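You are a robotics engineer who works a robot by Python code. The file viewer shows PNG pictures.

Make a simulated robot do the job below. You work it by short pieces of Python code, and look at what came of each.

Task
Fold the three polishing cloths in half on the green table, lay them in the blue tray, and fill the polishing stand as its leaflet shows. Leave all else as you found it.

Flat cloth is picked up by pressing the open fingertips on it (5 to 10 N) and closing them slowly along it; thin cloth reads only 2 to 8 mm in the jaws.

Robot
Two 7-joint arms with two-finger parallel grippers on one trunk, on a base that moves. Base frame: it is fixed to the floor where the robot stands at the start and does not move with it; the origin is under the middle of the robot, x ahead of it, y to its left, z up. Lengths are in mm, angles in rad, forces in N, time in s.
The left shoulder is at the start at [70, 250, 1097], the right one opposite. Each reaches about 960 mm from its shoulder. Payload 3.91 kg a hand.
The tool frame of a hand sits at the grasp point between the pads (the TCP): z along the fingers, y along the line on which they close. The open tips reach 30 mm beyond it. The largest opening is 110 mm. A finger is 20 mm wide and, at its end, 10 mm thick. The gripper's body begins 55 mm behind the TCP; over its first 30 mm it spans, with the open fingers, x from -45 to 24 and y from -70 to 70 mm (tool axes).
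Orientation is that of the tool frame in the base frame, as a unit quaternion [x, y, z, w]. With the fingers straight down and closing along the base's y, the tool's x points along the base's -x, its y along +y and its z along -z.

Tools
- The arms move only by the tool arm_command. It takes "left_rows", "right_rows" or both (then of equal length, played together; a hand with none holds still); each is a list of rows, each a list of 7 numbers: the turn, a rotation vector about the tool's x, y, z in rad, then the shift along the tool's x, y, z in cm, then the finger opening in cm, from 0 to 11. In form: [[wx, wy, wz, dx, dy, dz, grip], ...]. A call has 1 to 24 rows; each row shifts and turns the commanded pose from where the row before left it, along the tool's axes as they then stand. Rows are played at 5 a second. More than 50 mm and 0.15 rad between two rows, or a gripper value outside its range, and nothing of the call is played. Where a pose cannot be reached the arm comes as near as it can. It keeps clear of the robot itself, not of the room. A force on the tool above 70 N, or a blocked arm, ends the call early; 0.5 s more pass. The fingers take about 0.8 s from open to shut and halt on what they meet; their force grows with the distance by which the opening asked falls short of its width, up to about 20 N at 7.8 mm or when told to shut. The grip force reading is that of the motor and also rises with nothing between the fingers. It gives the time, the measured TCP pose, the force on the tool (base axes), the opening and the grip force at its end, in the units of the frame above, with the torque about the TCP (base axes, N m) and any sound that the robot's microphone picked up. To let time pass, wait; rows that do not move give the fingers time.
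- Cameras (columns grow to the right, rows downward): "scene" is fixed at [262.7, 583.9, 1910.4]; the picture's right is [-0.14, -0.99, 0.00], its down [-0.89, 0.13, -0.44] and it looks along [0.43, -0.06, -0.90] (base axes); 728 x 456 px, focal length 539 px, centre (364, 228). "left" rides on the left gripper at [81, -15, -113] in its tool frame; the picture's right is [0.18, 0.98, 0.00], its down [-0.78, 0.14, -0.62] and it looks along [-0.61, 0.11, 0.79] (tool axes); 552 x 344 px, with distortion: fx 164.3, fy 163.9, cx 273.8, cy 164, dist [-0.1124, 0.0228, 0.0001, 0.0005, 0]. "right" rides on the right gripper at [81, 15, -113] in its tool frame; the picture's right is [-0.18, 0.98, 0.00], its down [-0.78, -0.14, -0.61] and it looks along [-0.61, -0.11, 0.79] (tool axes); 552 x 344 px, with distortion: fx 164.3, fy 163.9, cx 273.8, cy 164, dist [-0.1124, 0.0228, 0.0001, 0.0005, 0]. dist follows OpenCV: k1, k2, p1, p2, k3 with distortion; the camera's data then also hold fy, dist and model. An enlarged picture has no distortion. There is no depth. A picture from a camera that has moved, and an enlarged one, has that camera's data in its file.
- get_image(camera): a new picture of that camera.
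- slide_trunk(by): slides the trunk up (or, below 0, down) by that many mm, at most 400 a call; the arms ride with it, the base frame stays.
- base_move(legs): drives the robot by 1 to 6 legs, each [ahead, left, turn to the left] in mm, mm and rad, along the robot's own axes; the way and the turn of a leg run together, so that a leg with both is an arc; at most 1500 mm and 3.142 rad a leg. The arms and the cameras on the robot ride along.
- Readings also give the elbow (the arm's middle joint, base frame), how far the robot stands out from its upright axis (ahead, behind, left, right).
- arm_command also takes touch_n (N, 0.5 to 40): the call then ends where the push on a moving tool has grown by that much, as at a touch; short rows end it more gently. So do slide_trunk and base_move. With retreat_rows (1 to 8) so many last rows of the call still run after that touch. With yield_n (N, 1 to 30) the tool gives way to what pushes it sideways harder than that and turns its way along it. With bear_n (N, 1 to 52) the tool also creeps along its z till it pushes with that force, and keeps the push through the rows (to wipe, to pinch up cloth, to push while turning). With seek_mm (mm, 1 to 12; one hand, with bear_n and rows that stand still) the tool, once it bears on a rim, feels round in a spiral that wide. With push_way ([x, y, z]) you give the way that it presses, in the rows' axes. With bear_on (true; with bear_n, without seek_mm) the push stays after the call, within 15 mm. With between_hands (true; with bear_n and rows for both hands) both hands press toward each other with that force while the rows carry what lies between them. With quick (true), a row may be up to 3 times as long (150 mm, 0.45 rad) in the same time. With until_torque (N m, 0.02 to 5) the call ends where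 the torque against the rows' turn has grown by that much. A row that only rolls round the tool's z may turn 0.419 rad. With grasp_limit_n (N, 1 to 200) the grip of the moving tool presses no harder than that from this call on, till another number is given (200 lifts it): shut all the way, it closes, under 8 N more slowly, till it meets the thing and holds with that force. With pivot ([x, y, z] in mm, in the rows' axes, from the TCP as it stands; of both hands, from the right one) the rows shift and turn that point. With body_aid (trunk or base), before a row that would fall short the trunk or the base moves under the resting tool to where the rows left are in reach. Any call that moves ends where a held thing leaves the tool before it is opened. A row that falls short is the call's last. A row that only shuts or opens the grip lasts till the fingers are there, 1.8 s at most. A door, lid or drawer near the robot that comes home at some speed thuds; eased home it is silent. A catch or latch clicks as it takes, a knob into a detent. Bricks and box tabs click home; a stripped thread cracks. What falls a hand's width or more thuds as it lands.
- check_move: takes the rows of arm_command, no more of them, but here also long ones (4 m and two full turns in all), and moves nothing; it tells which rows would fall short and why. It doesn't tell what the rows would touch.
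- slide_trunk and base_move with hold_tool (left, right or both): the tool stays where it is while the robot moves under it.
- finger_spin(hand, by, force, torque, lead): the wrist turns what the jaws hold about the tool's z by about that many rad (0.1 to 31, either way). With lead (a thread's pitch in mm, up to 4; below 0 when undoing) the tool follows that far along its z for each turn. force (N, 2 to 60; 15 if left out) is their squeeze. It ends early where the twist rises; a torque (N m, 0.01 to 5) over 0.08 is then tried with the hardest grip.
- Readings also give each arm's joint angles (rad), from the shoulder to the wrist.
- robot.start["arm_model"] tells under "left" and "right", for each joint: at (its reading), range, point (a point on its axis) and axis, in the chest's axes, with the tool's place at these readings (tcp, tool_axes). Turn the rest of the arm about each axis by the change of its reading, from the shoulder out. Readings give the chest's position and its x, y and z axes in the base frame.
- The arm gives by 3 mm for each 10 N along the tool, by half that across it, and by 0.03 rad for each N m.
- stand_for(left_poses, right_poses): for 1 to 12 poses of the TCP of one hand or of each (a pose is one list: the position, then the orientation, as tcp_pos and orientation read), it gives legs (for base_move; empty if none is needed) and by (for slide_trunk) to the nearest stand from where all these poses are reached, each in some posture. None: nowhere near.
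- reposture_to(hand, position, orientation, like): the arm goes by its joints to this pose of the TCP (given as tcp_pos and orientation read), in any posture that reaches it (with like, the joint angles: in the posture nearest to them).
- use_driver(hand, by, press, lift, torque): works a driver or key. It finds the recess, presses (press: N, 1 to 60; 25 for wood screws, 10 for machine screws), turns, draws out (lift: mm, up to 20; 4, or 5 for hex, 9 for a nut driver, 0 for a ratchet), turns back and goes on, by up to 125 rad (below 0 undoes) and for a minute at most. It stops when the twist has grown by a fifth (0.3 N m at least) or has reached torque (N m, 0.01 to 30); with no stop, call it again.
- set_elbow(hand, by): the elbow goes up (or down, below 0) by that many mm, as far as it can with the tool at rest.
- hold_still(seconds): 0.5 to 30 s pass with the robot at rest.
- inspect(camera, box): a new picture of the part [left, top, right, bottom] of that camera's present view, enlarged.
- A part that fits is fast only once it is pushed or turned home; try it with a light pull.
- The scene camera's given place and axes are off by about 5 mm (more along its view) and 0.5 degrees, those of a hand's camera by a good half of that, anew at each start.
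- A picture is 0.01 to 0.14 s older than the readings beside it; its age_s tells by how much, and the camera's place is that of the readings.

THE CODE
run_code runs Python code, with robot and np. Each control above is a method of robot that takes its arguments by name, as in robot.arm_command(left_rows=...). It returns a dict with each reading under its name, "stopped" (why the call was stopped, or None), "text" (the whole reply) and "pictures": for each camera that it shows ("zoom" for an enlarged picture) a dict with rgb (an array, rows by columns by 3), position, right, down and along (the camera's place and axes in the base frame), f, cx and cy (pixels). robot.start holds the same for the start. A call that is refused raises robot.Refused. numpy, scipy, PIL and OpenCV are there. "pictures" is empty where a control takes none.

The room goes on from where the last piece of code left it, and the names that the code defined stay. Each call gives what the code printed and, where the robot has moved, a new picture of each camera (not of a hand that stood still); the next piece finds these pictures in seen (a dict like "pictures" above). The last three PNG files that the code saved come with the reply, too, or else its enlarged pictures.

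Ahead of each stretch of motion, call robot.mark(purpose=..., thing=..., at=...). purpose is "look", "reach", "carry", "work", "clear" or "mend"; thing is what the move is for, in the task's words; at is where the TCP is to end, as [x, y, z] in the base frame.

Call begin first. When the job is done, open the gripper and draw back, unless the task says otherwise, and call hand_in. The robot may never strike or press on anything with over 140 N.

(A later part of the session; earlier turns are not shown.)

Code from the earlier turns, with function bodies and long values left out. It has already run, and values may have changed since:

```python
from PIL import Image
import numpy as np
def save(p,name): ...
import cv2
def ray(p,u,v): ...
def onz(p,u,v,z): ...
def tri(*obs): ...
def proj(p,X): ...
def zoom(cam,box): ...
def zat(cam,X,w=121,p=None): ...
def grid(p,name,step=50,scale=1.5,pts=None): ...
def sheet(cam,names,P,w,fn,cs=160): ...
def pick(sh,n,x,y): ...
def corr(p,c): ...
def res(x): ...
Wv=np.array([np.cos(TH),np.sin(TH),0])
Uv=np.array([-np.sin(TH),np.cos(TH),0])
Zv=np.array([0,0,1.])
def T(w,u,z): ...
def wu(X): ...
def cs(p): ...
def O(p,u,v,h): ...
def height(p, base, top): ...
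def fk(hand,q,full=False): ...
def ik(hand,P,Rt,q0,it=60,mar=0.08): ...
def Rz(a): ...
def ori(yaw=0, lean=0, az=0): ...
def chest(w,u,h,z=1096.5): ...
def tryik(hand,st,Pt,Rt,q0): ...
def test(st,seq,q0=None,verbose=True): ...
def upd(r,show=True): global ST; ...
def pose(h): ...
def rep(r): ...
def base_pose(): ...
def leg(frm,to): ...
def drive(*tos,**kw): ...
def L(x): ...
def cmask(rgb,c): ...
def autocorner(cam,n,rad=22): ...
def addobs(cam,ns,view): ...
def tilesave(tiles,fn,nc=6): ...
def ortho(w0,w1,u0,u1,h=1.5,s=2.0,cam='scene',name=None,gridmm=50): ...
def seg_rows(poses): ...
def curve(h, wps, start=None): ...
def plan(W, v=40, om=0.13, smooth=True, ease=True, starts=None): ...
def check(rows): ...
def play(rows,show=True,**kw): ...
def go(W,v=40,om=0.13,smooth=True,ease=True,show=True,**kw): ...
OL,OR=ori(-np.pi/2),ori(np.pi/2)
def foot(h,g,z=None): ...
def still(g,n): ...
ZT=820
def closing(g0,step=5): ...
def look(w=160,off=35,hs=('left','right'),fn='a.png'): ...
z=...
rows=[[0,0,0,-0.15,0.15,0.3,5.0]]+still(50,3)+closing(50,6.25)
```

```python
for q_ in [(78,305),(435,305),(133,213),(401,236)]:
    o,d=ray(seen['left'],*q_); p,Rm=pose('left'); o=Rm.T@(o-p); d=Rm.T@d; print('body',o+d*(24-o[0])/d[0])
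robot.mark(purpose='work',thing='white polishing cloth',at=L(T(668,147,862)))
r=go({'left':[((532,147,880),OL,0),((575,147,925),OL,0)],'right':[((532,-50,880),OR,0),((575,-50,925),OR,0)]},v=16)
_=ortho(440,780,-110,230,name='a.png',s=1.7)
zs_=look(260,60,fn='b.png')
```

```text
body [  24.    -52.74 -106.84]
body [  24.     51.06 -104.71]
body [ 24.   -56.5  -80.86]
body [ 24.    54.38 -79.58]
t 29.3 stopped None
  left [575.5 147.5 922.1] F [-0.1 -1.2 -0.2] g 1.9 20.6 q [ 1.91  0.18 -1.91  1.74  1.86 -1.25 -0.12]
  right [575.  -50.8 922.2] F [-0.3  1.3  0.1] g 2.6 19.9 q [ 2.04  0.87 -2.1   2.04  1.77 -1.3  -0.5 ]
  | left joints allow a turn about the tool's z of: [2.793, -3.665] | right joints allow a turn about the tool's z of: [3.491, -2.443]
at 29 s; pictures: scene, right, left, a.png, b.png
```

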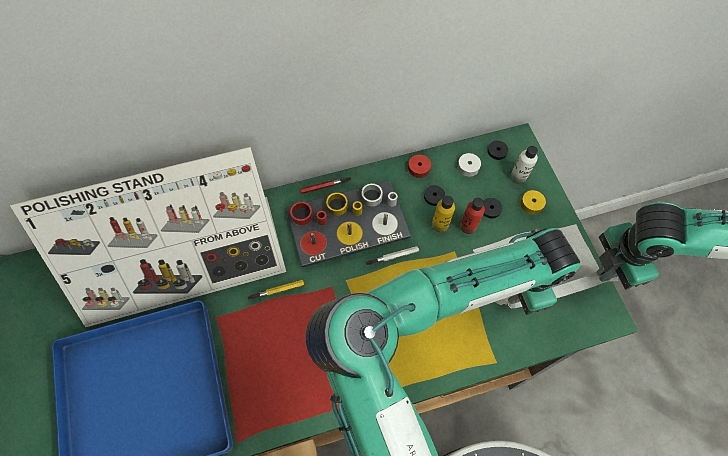

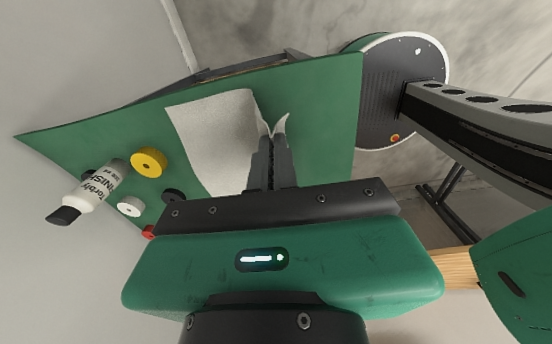

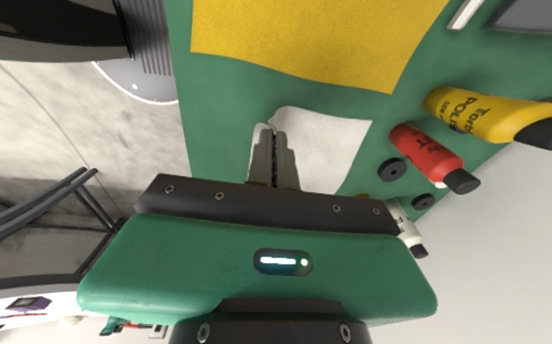

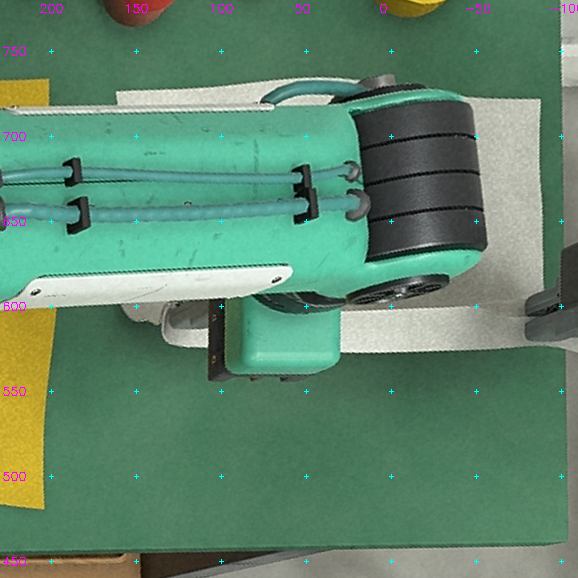

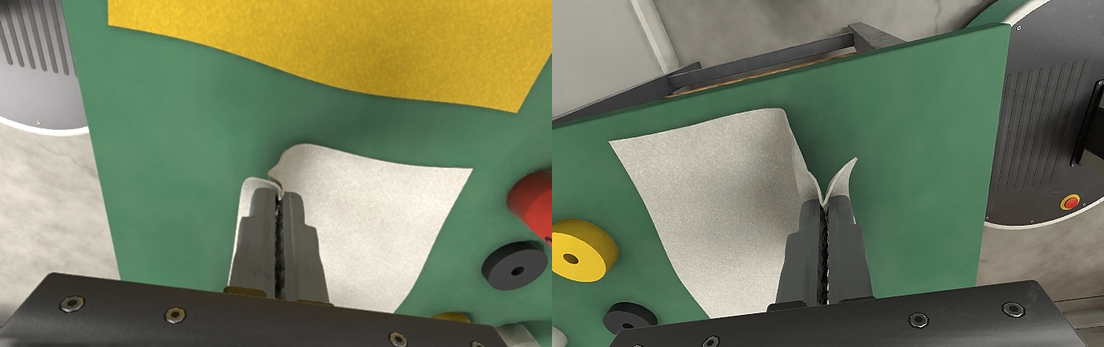

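```python
r=go({'left':[((622,145,918),OL,0),((652,144,898),OL,0),((669,144,876),OL,0)],'right':[((620,-53,918),OR,0),((650,-54,898),OR,0),((666,-54,876),OR,0)]},v=16)
zs_=look(200,50,fn='b.png')
```

```text
t 31.3 stopped None
  left [668.9 144.3 875.3] F [-0.2 -1.2 -0.1] g 1.9 20.1 q [ 1.78  0.12 -1.94  1.42  1.84 -1.27 -0.34]
  right [666.8 -54.2 875.6] F [0.  1.5 0.2] g 2.6 19.5 q [ 1.89  0.74 -2.09  1.73  1.76 -1.25 -0.67]
  | left joints allow a turn about the tool's z of: [2.618, -3.665] | right joints allow a turn about the tool's z of: [3.84, -2.269]
at 31 s; pictures: scene, right, left, b.png
```

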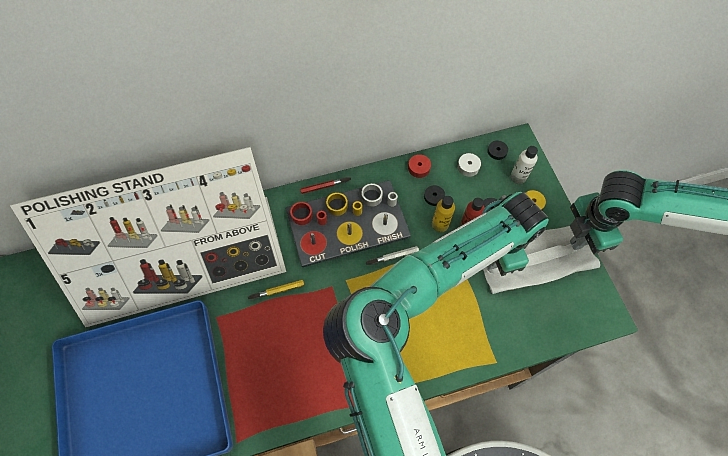

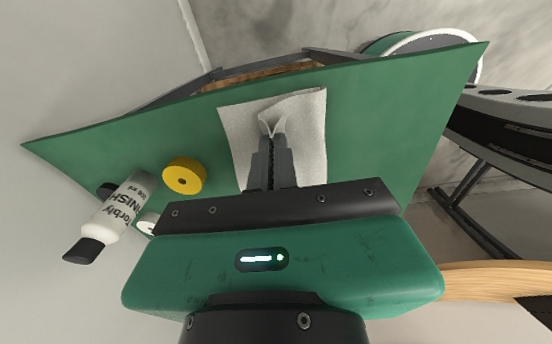

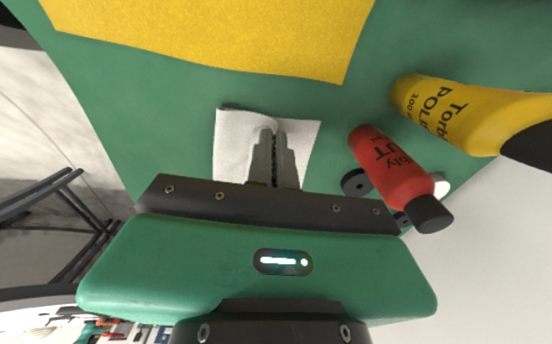

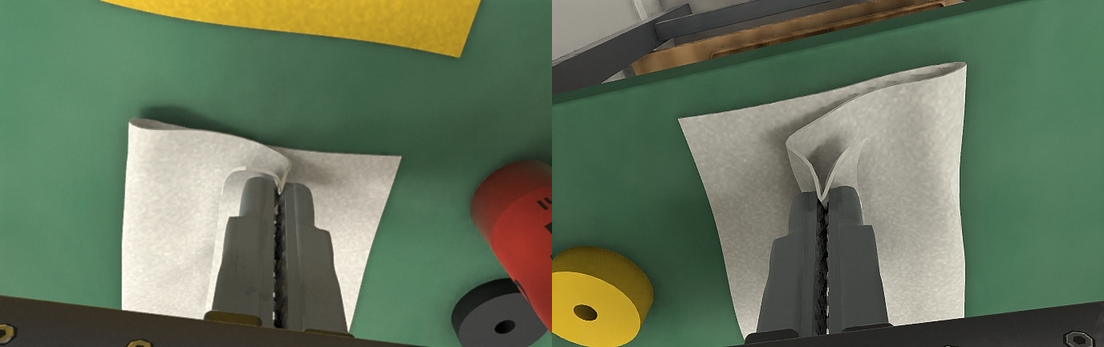

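```python
print('L crease',wu(onz(zs_[0],129,122,ZT+5)),'far',wu(onz(zs_[0],401,156,ZT+1.5)))
print('R crease',wu(onz(zs_[1],966-552,64,ZT+5)),'far',wu(onz(zs_[1],678-552,118,ZT+1.5)))
_=ortho(540,780,-110,230,name='a.png',s=2.5)
```

```text
L crease [607.11 159.44 825.  ] far [717.61 164.05 821.5 ]
R crease [610.32 -91.09 825.  ] far [721.03 -90.88 821.5 ]
at 31 s; pictures: a.png
```

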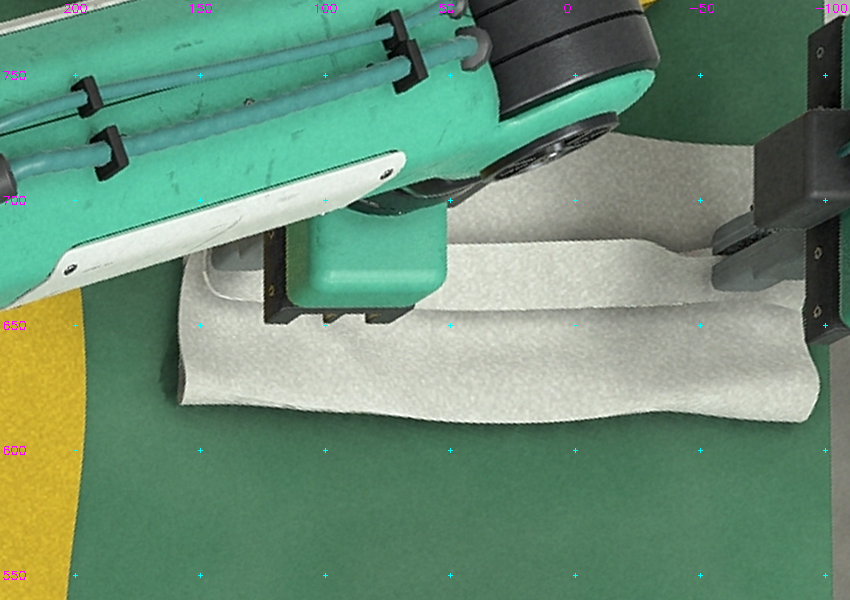

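```python
robot.mark(purpose='clear',thing='white polishing cloth',at=L(T(659,146,882)))
r=go({'left':[((659,147,882),OL,0)],'right':[((657,-52,882),OR,0)]},v=7,ease=False,show=False)
r=play({'left_rows':still(80,2),'right_rows':still(80,2)})
_=ortho(540,780,-110,230,name='a.png',s=2.5)
zs_=look(200,50,fn='b.png')
```

```text
t 33.2 stopped None
  left [659.6 147.1 882.3] F [-0.1  0.1 -0.1] g 80.0 0.0 q [ 1.81  0.13 -1.95  1.46  1.85 -1.27 -0.33]
  right [656.7 -52.  882.1] F [0. 0. 0.] g 79.4 0.2 q [ 1.91  0.76 -2.09  1.77  1.76 -1.26 -0.65]
  | left joints allow a turn about the tool's z of: [2.618, -3.665] | right joints allow a turn about the tool's z of: [3.665, -2.269]
at 33 s; pictures: scene, right, left, a.png, b.png
```

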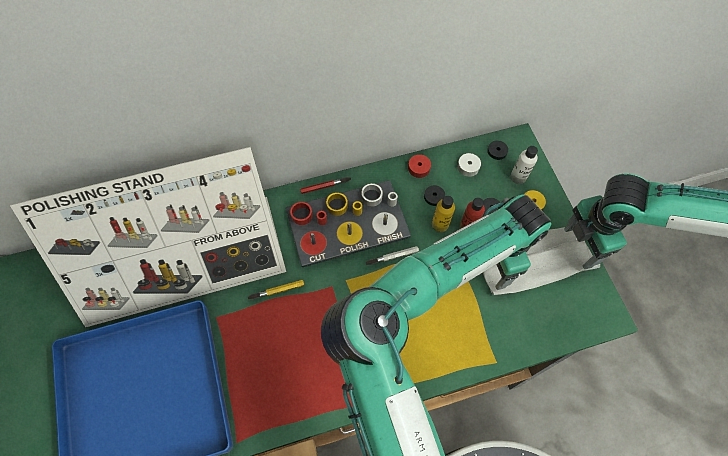

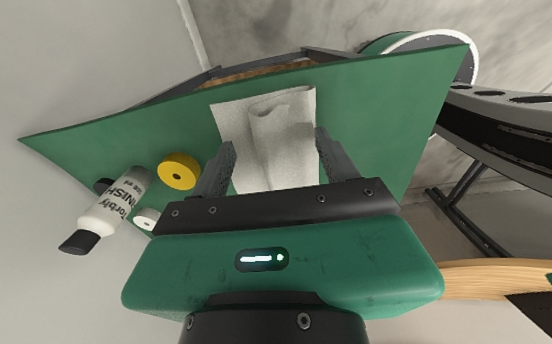

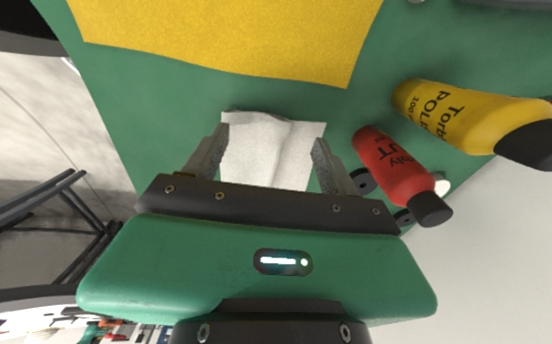

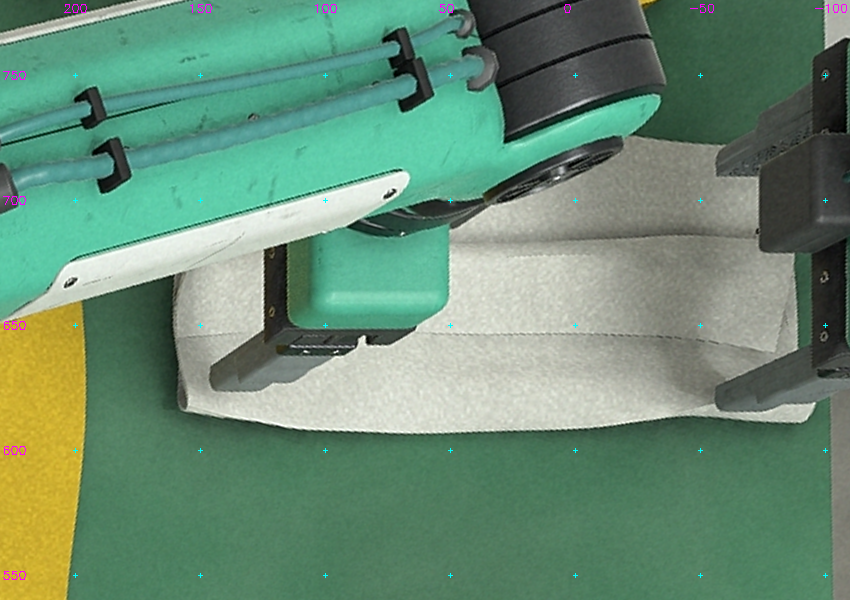

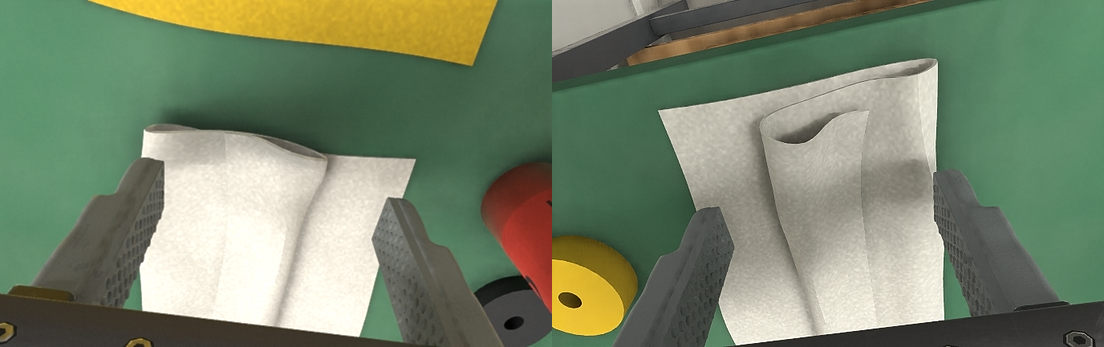

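```python
robot.mark(purpose='mend',thing='white polishing cloth',at=L(T(652,128,856)))
r=go({'left':[((654,135,872),OL,15),((652,128,862),OL,0)],'right':[((652,-50,872),OR,15),((651,-50,863),OR,0)]},v=8,show=False)
r=play({'left_rows':still(0,4),'right_rows':still(0,4)},bear_n=2)
zs_=look(160,35,fn='b.png')
```

```text
t 35.8 stopped None
  left [651.7 128.4 858.8] F [-0.1  0.1 -0.1] g 0.0 15.2 q [ 1.77  0.09 -1.96  1.45  1.82 -1.23 -0.3 ]
  right [651.1 -50.6 860.3] F [0.  0.2 0.2] g 0.0 15.9 q [ 1.88  0.76 -2.11  1.79  1.73 -1.21 -0.62]
  | left joints allow a turn about the tool's z of: [2.618, -3.665] | right joints allow a turn about the tool's z of: [3.665, -2.269]
at 36 s; pictures: scene, right, left, b.png
```

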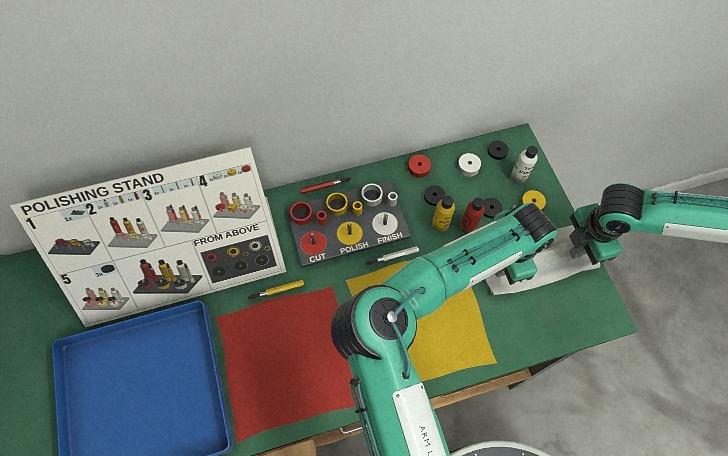

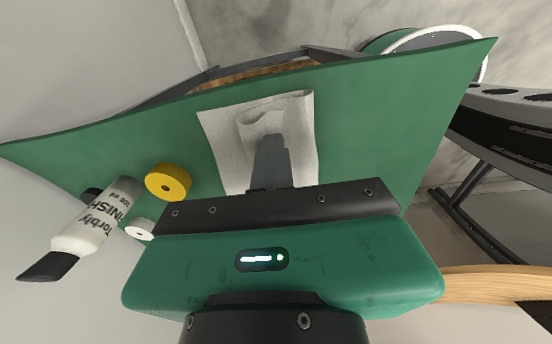

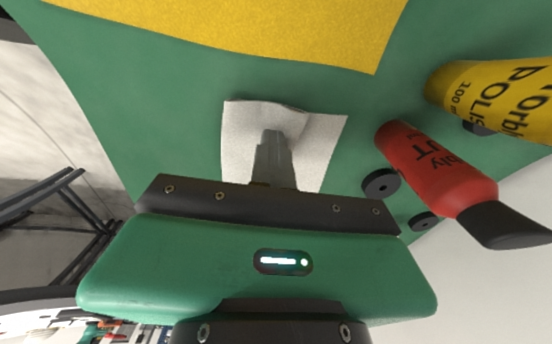

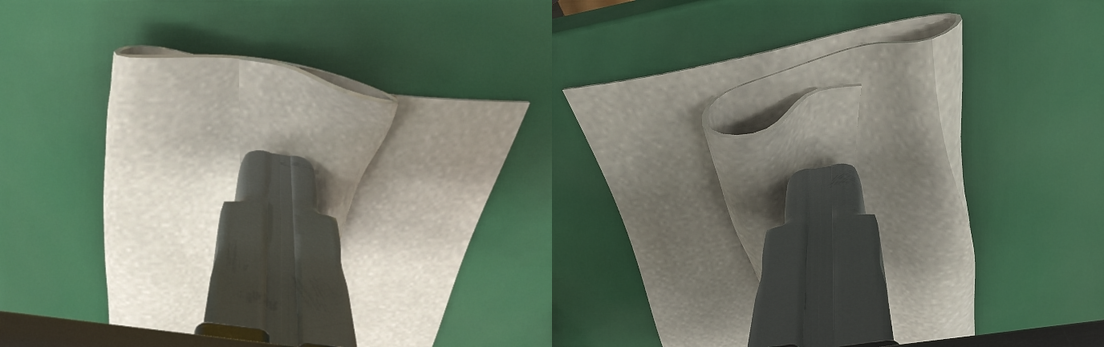

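```python
rows=[[0,0,0,0,0,0.25,0]]+still(0,6)
r=play({'left_rows':rows,'right_rows':rows},bear_n=2)
zs_=look(160,35,fn='b.png')
```

```text
t 37.6 stopped None
  left [652.1 128.3 851. ] F [-0.5 -0.1  1. ] g 0.0 15.8 q [ 1.75  0.09 -1.96  1.44  1.81 -1.23 -0.3 ]
  right [651.2 -50.6 854. ] F [0.  0.1 0.3] g 0.0 15.9 q [ 1.87  0.76 -2.11  1.78  1.72 -1.2  -0.62]
  | left joints allow a turn about the tool's z of: [2.618, -3.665] | right joints allow a turn about the tool's z of: [3.665, -2.269]
at 38 s; pictures: scene, right, left, b.png
```

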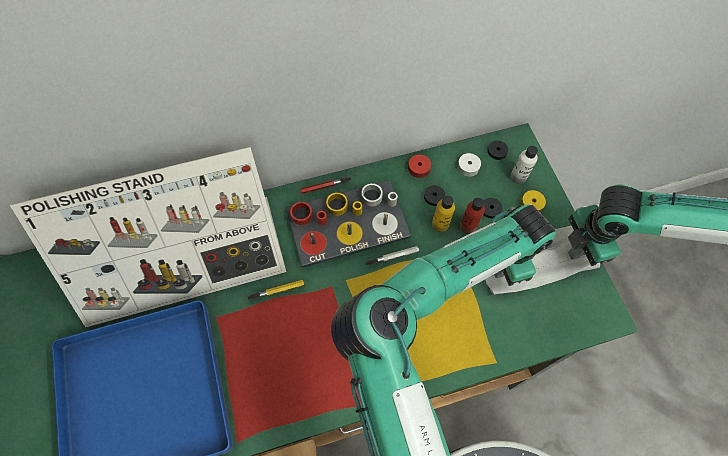

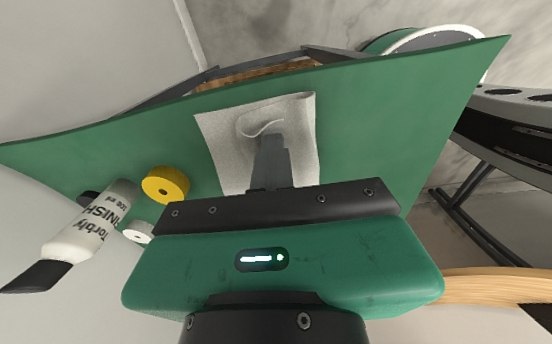

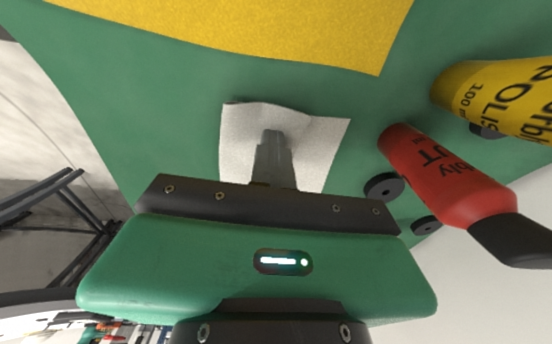

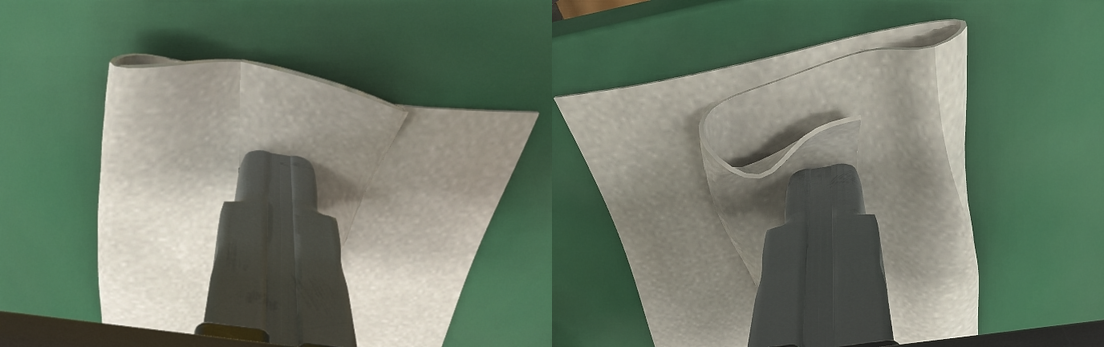

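```python
r=go({'left':[((656,128,852.2),OL,0),((692,128,852.2),OL,0)],'right':[((655,-50.6,853.6),OR,0),((692,-50.6,853.6),OR,0)]},v=6)
zs_=look(200,35,fn='b.png')
_=ortho(540,780,-110,230,name='a.png',s=2.5)
```

```text
t 39.6 stopped None
  left [691.8 128.1 852.5] F [-0.1  0.1  0.1] g 0.0 15.5 q [ 1.72  0.06 -1.94  1.3   1.82 -1.27 -0.4 ]
  right [691.8 -50.2 853.3] F [-0.4 -0.   0.7] g 0.0 15.8 q [ 1.83  0.7  -2.08  1.64  1.75 -1.22 -0.71]
  | left joints allow a turn about the tool's z of: [2.618, -3.665] | right joints allow a turn about the tool's z of: [3.84, -2.269]
at 40 s; pictures: scene, right, left, b.png, a.png
```

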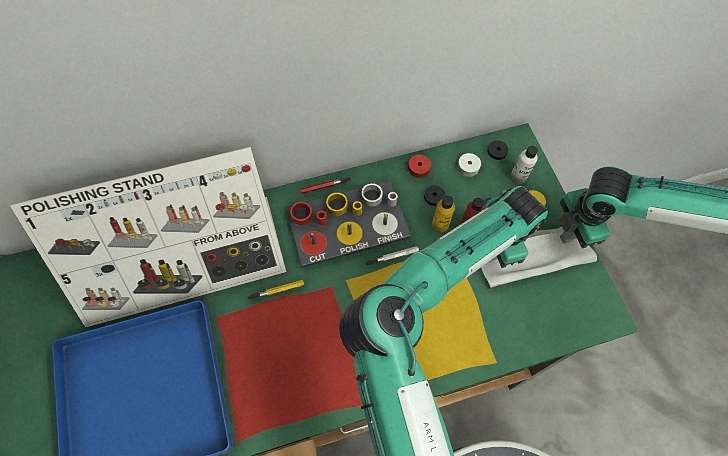

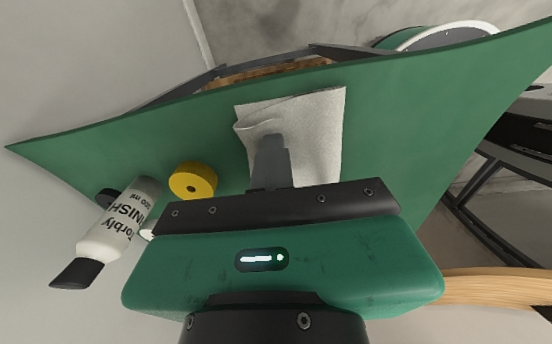

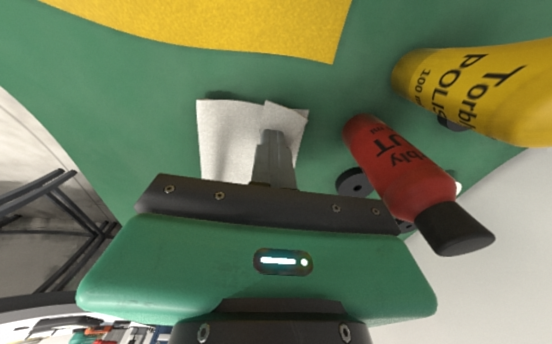

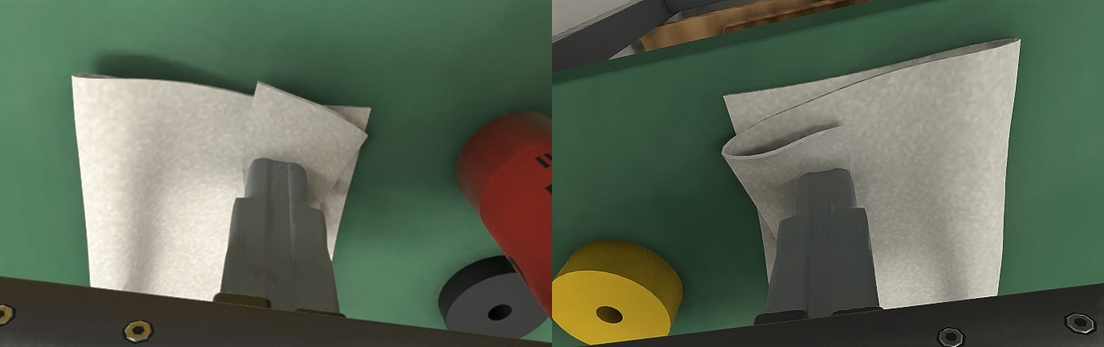

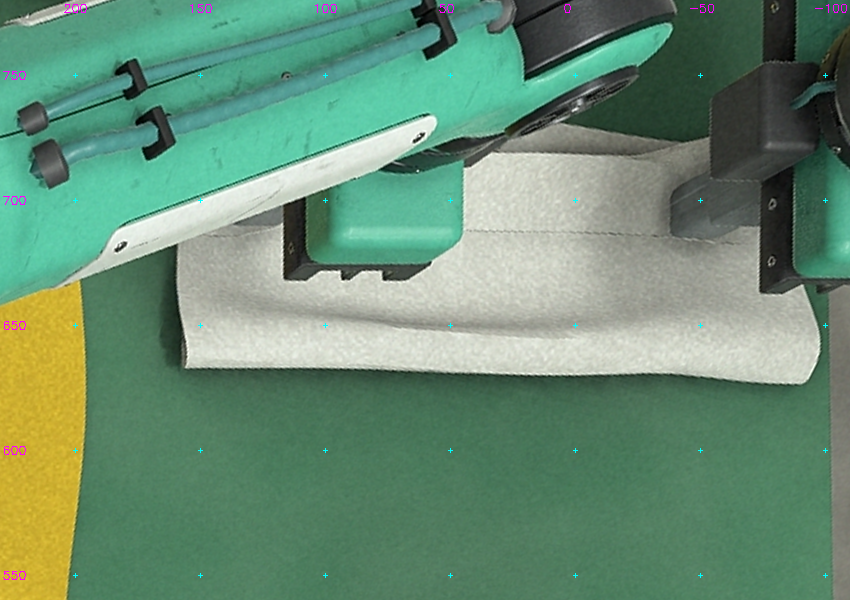

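```python
r=go({'left':[((640,128,852.2),OL,0)],'right':[((640,-53,853.6),OR,0)]},v=6)
zs_=look(200,35,fn='b.png')
_=ortho(540,780,-110,230,name='a.png',s=2.5)
```

```text
t 41.8 stopped None
  left [639.2 128.3 852.6] F [-0.2  0.1 -0.1] g 0.0 15.4 q [ 1.76  0.1  -1.96  1.49  1.79 -1.23 -0.25]
  right [639.4 -53.1 852.8] F [0.8 0.1 0.7] g 0.0 15.3 q [ 1.88  0.78 -2.12  1.83  1.7  -1.21 -0.61]
  | left joints allow a turn about the tool's z of: [2.618, -3.665] | right joints allow a turn about the tool's z of: [3.665, -2.269]
at 42 s; pictures: scene, right, left, b.png, a.png
```

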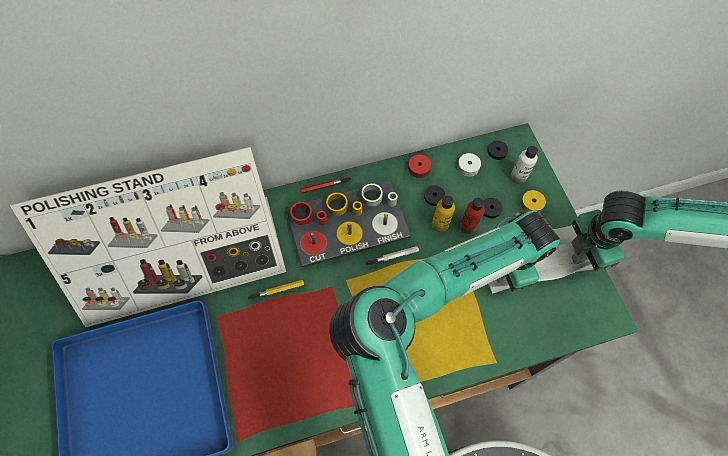

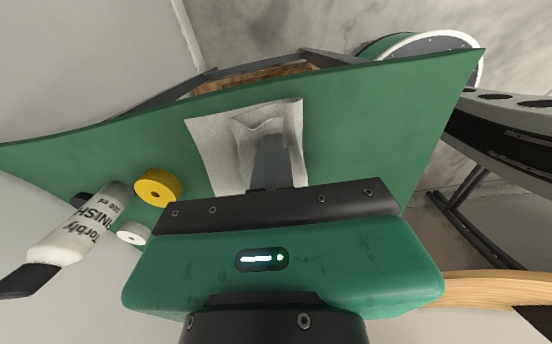

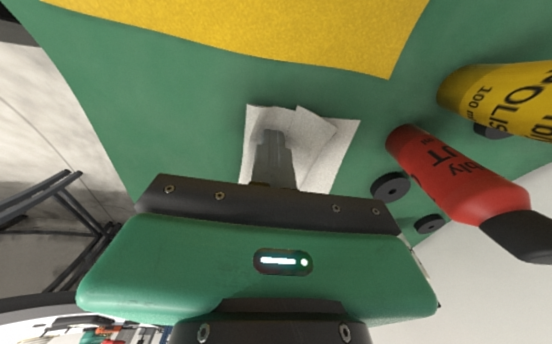

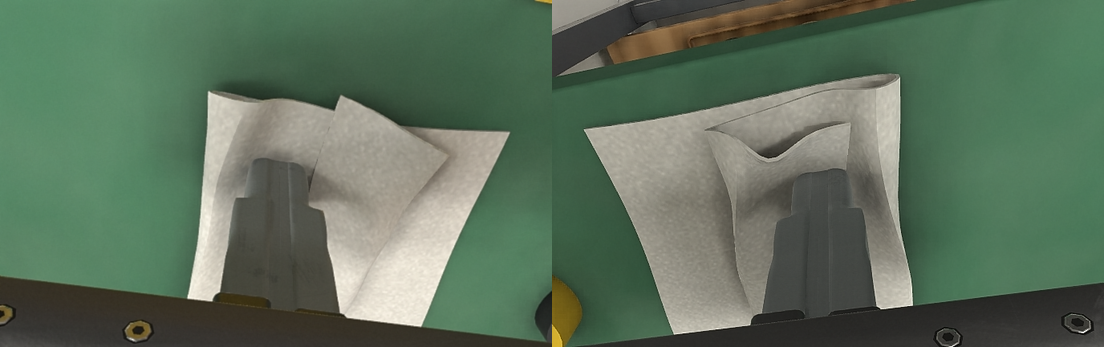

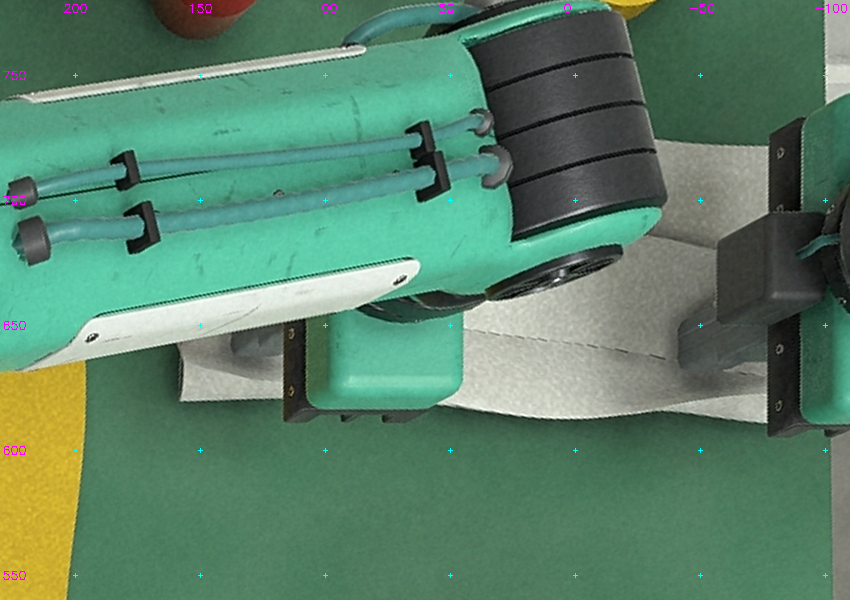

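```python
robot.mark(purpose='mend',thing='white polishing cloth',at=L(T(630,130,852)))
r=go({'left':[((638,129,868),OL,0),((630,131,874),OL,50)],'right':[((638,-54,868),OR,0),((627,-58,874),OR,50)]},v=[10,4])
zs_=look(170,50,fn='b.png')
_=ortho(540,780,-110,230,name='a.png',s=2.5)
```

```text
t 43.3 stopped None
  left [631.  130.5 873.9] F [-0.1  0.1 -0.2] g 49.9 0.1 q [ 1.8   0.11 -1.94  1.52  1.82 -1.25 -0.24]
  right [627.2 -57.8 874.3] F [0.  0.1 0. ] g 50.2 0.1 q [ 1.91  0.82 -2.1   1.87  1.72 -1.24 -0.6 ]
  | left joints allow a turn about the tool's z of: [2.793, -3.665] | right joints allow a turn about the tool's z of: [3.665, -2.269]
at 43 s; pictures: scene, right, left, b.png, a.png
```

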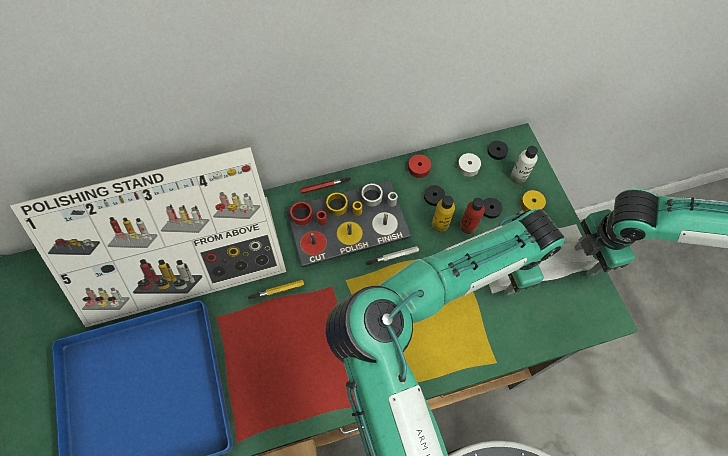

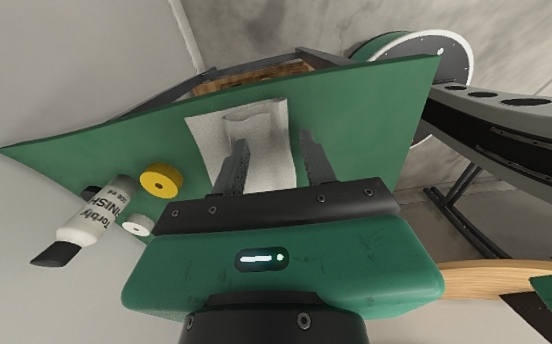

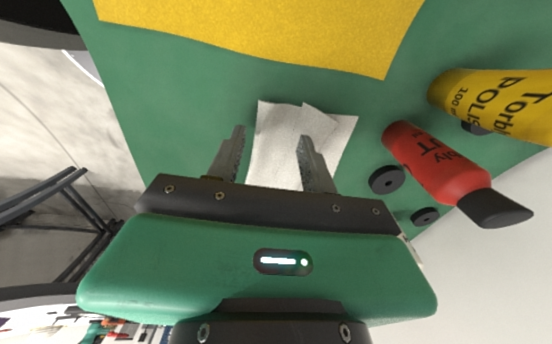

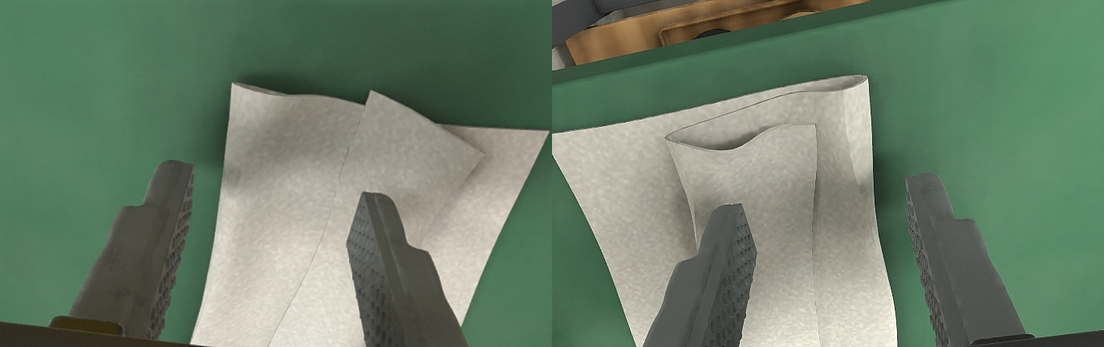

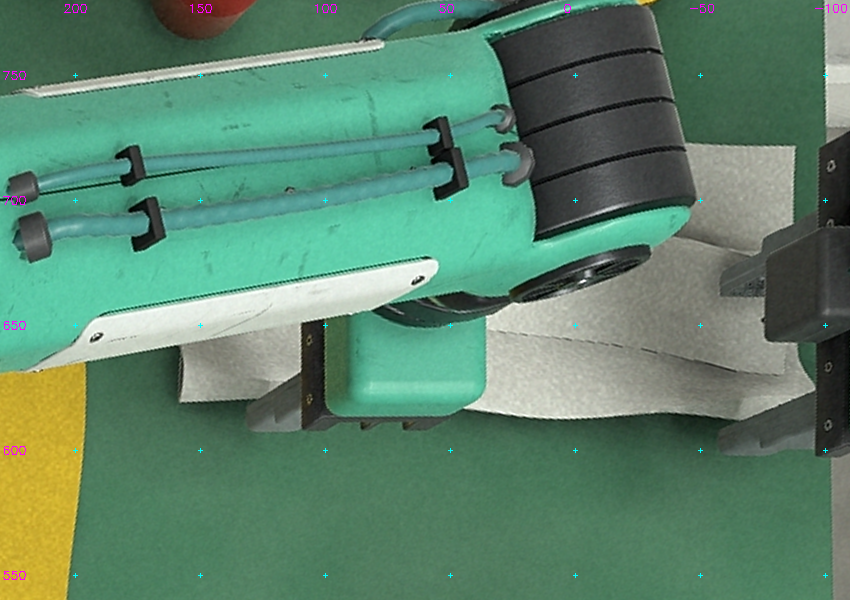

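```python
def hortho(h,w0,w1,u0,u1,z,s=4.0,gridmm=10,cal=None,w=200):
    c=T((w0+w1)/2,(u0+u1)/2,z); p=zat(h,c,w)
    if cal is not None: p=corr(p,cal)
    ww=w1-np.arange(int((w1-w0)*s))/s; uu=u1-np.arange(int((u1-u0)*s))/s
    X=ww[:,None,None]*Wv+uu[None,:,None]*Uv+z*Zv; m=proj(p,X.reshape(-1,3)).reshape(len(ww),len(uu),2).astype(np.float32)
    o=cv2.remap(np.ascontiguousarray(p['rgb']),m[...,0],m[...,1],cv2.INTER_CUBIC)
    for w_ in range(int(np.ceil(w0/gridmm))*gridmm,int(w1),gridmm):
        if w_%(2*gridmm)==0: cv2.putText(o,str(w_),(2,int((w1-w_)*s)+4),0,0.4,(255,0,255),1)
        for u in range(int(np.ceil(u0/gridmm))*gridmm,int(u1),gridmm): cv2.circle(o,(int((u1-u)*s),int((w1-w_)*s)),1,(0,160,255),-1)
    for u in range(int(np.ceil(u0/gridmm))*gridmm,int(u1),gridmm):
        if u%(2*gridmm)==0: cv2.putText(o,str(u),(int((u1-u)*s)-12,12),0,0.4,(255,0,255),1)
    return o
def both(w0,w1,ul,ur,z,fn='a.png',s=3.5,w=220):
    Image.fromarray(np.hstack([hortho('left',w0,w1,ul-80,ul+50,z,s,w=w),hortho('right',w0,w1,ur-50,ur+80,z,s,w=w)])).save(fn)
both(580,740,130,-58,ZT+4)
```

```text
at 43 s; pictures: a.png
```

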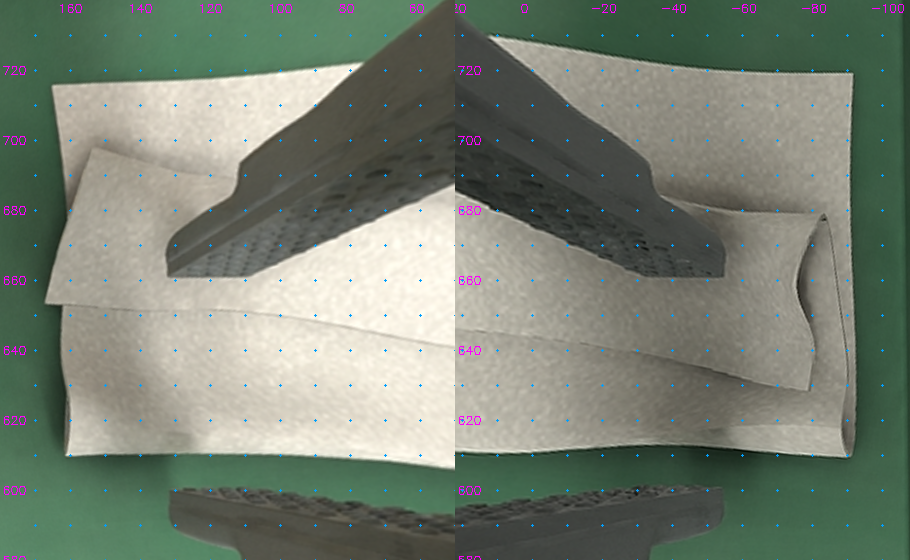

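```python
def pinch(g0,dw=0,n=6,f=8,pre=4,hs=('left','right'),down=0.3):
    rows={}
    for h in hs:
        p,Rm=pose(h); d=Rm.T@(Wv*(dw[h] if isinstance(dw,dict) else dw)/n/10)
        rows[h+'_rows']=[[0,0,0,0,0,down,g0/10]]+still(g0,pre)+[[0,0,0,float(d[0]),float(d[1]),0,float(g0*(1-(i+1)/n))/10] for i in range(n)]+still(0,2)
    return play(rows,bear_n=f)
r=go({'left':[((620,124,857),OL,33)],'right':[((620,-48,858),OR,33)]},v=10,show=False)
r=pinch(33,-5,n=5)
zs_=look(150,35,fn='b.png')
```

```text
t 47.1 stopped None
  left [616.8 123.7 849. ] F [ 3.7 -0.1  8.6] g 5.1 2.9 q [ 1.77  0.09 -1.96  1.56  1.77 -1.22 -0.18]
  right [616.4 -47.8 851.6] F [4.  0.6 7.2] g 6.1 2.6 q [ 1.89  0.8  -2.12  1.9   1.67 -1.19 -0.54]
  | left joints allow a turn about the tool's z of: [2.793, -3.491] | right joints allow a turn about the tool's z of: [3.665, -2.443]
at 47 s; pictures: scene, right, left, b.png
```

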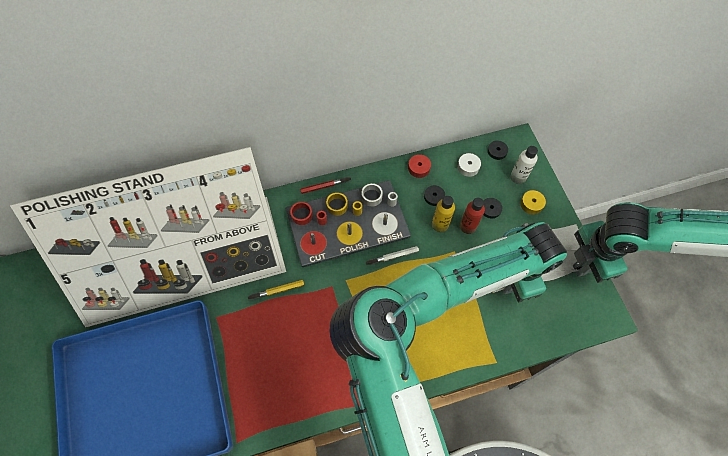

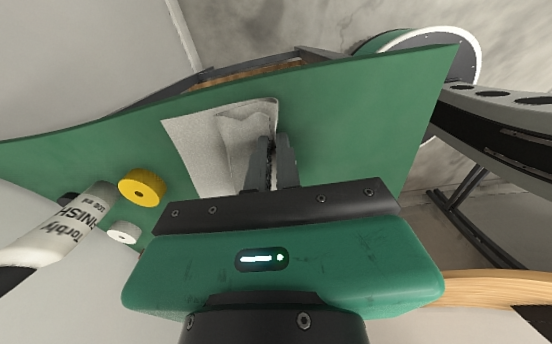

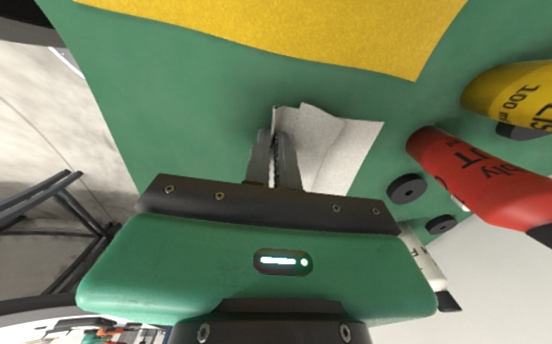

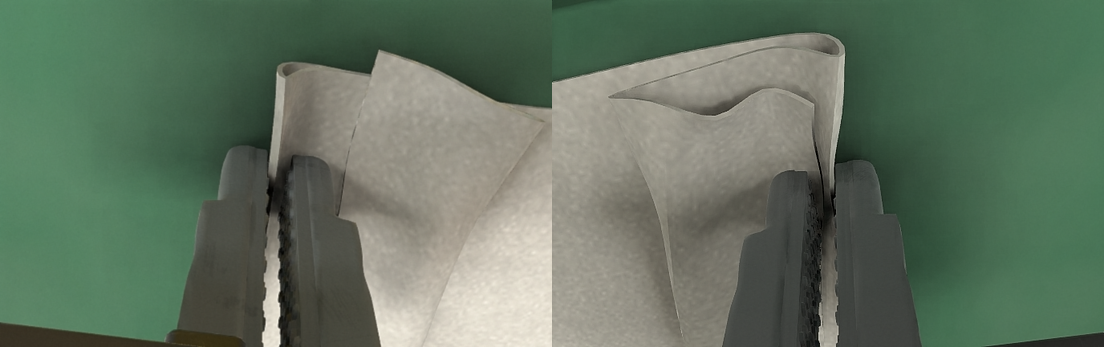

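```python
r=play({'left_rows':still(0,2),'right_rows':still(0,2)})
r=go({'left':[((620,124,868),OL,0),((655,124,935),OL,0),((672,124,995),OL,0)],'right':[((620,-48,870),OR,0),((655,-48,937),OR,0),((672,-48,997),OR,0)]},v=[8,18,18])
zs_=look(200,80,fn='b.png')
save(zat('scene',T(670,40,900),190),'a.png')
```

```text
t 47.6 stopped None
  left [616.7 123.7 849. ] F [3.9 0.  8.2] g 5.1 2.6 q [ 1.77  0.09 -1.96  1.56  1.77 -1.22 -0.18]
  right [616.4 -47.9 851.6] F [4.1 0.6 6.9] g 6.1 2.0 q [ 1.89  0.8  -2.12  1.9   1.67 -1.19 -0.54]
  | left joints allow a turn about the tool's z of: [2.793, -3.491] | right joints allow a turn about the tool's z of: [3.665, -2.443]
t 50.5 stopped None
  left [670.8 124.4 991.2] F [-0.4  0.3  0. ] g 2.2 20.1 q [ 1.91  0.09 -1.82  1.35  1.95 -1.44 -0.38]
  right [671.7 -47.9 993.5] F [ 0.   0.1 -0.2] g 2.6 20.0 q [ 2.05  0.74 -2.01  1.69  1.91 -1.44 -0.72]
  | left joints allow a turn about the tool's z of: [2.618, -3.84] | right joints allow a turn about the tool's z of: [3.84, -2.269]
at 51 s; pictures: scene, right, left, b.png, a.png
```

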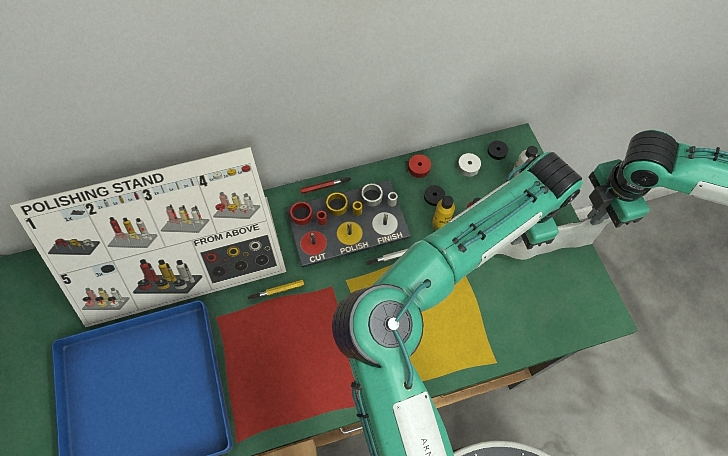

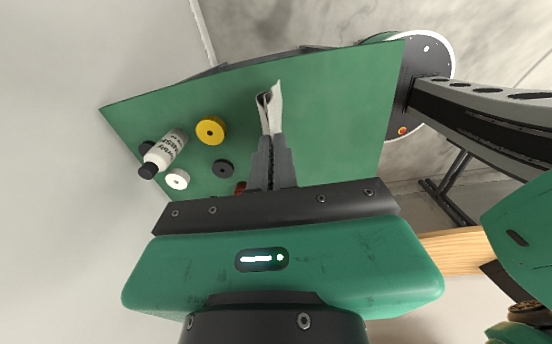

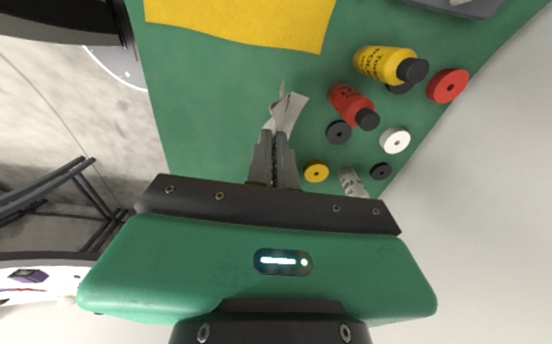

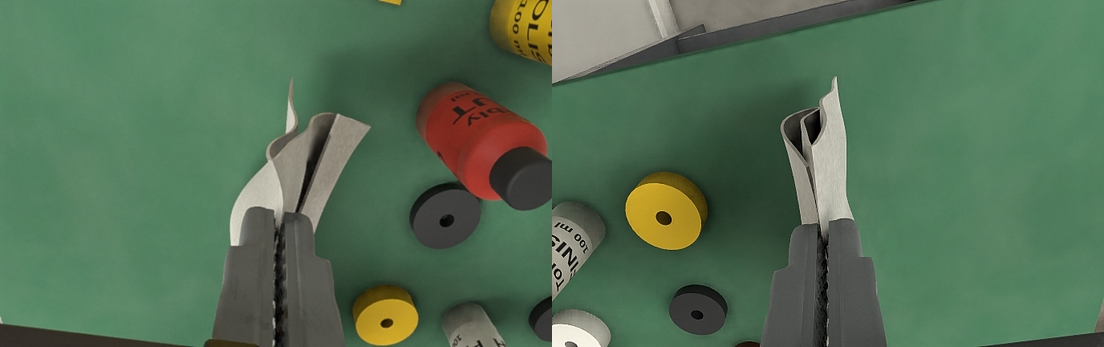

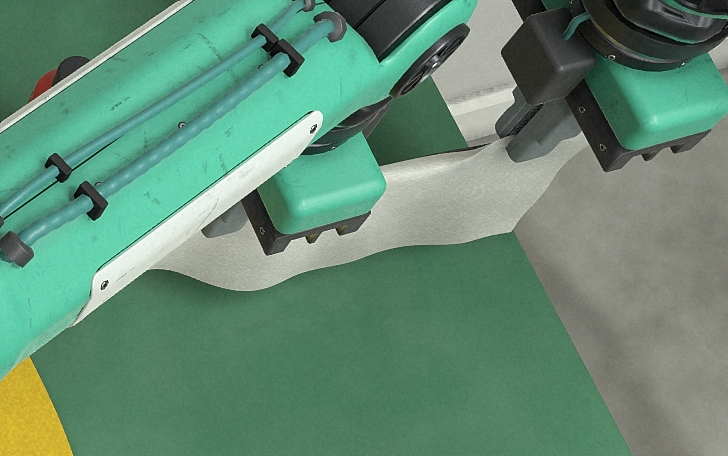

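```python
for h,n,b in(('left','a',[235,70,335,165]),('right','b',[220,70,320,165])):
    z=zoom(h,b); grid(z,n+'.png',step=0,scale=1.8)
print(robot.hold_still(seconds=0.5)['t']) if False else None
```

```text
at 52 s; pictures: a.png, b.png
```

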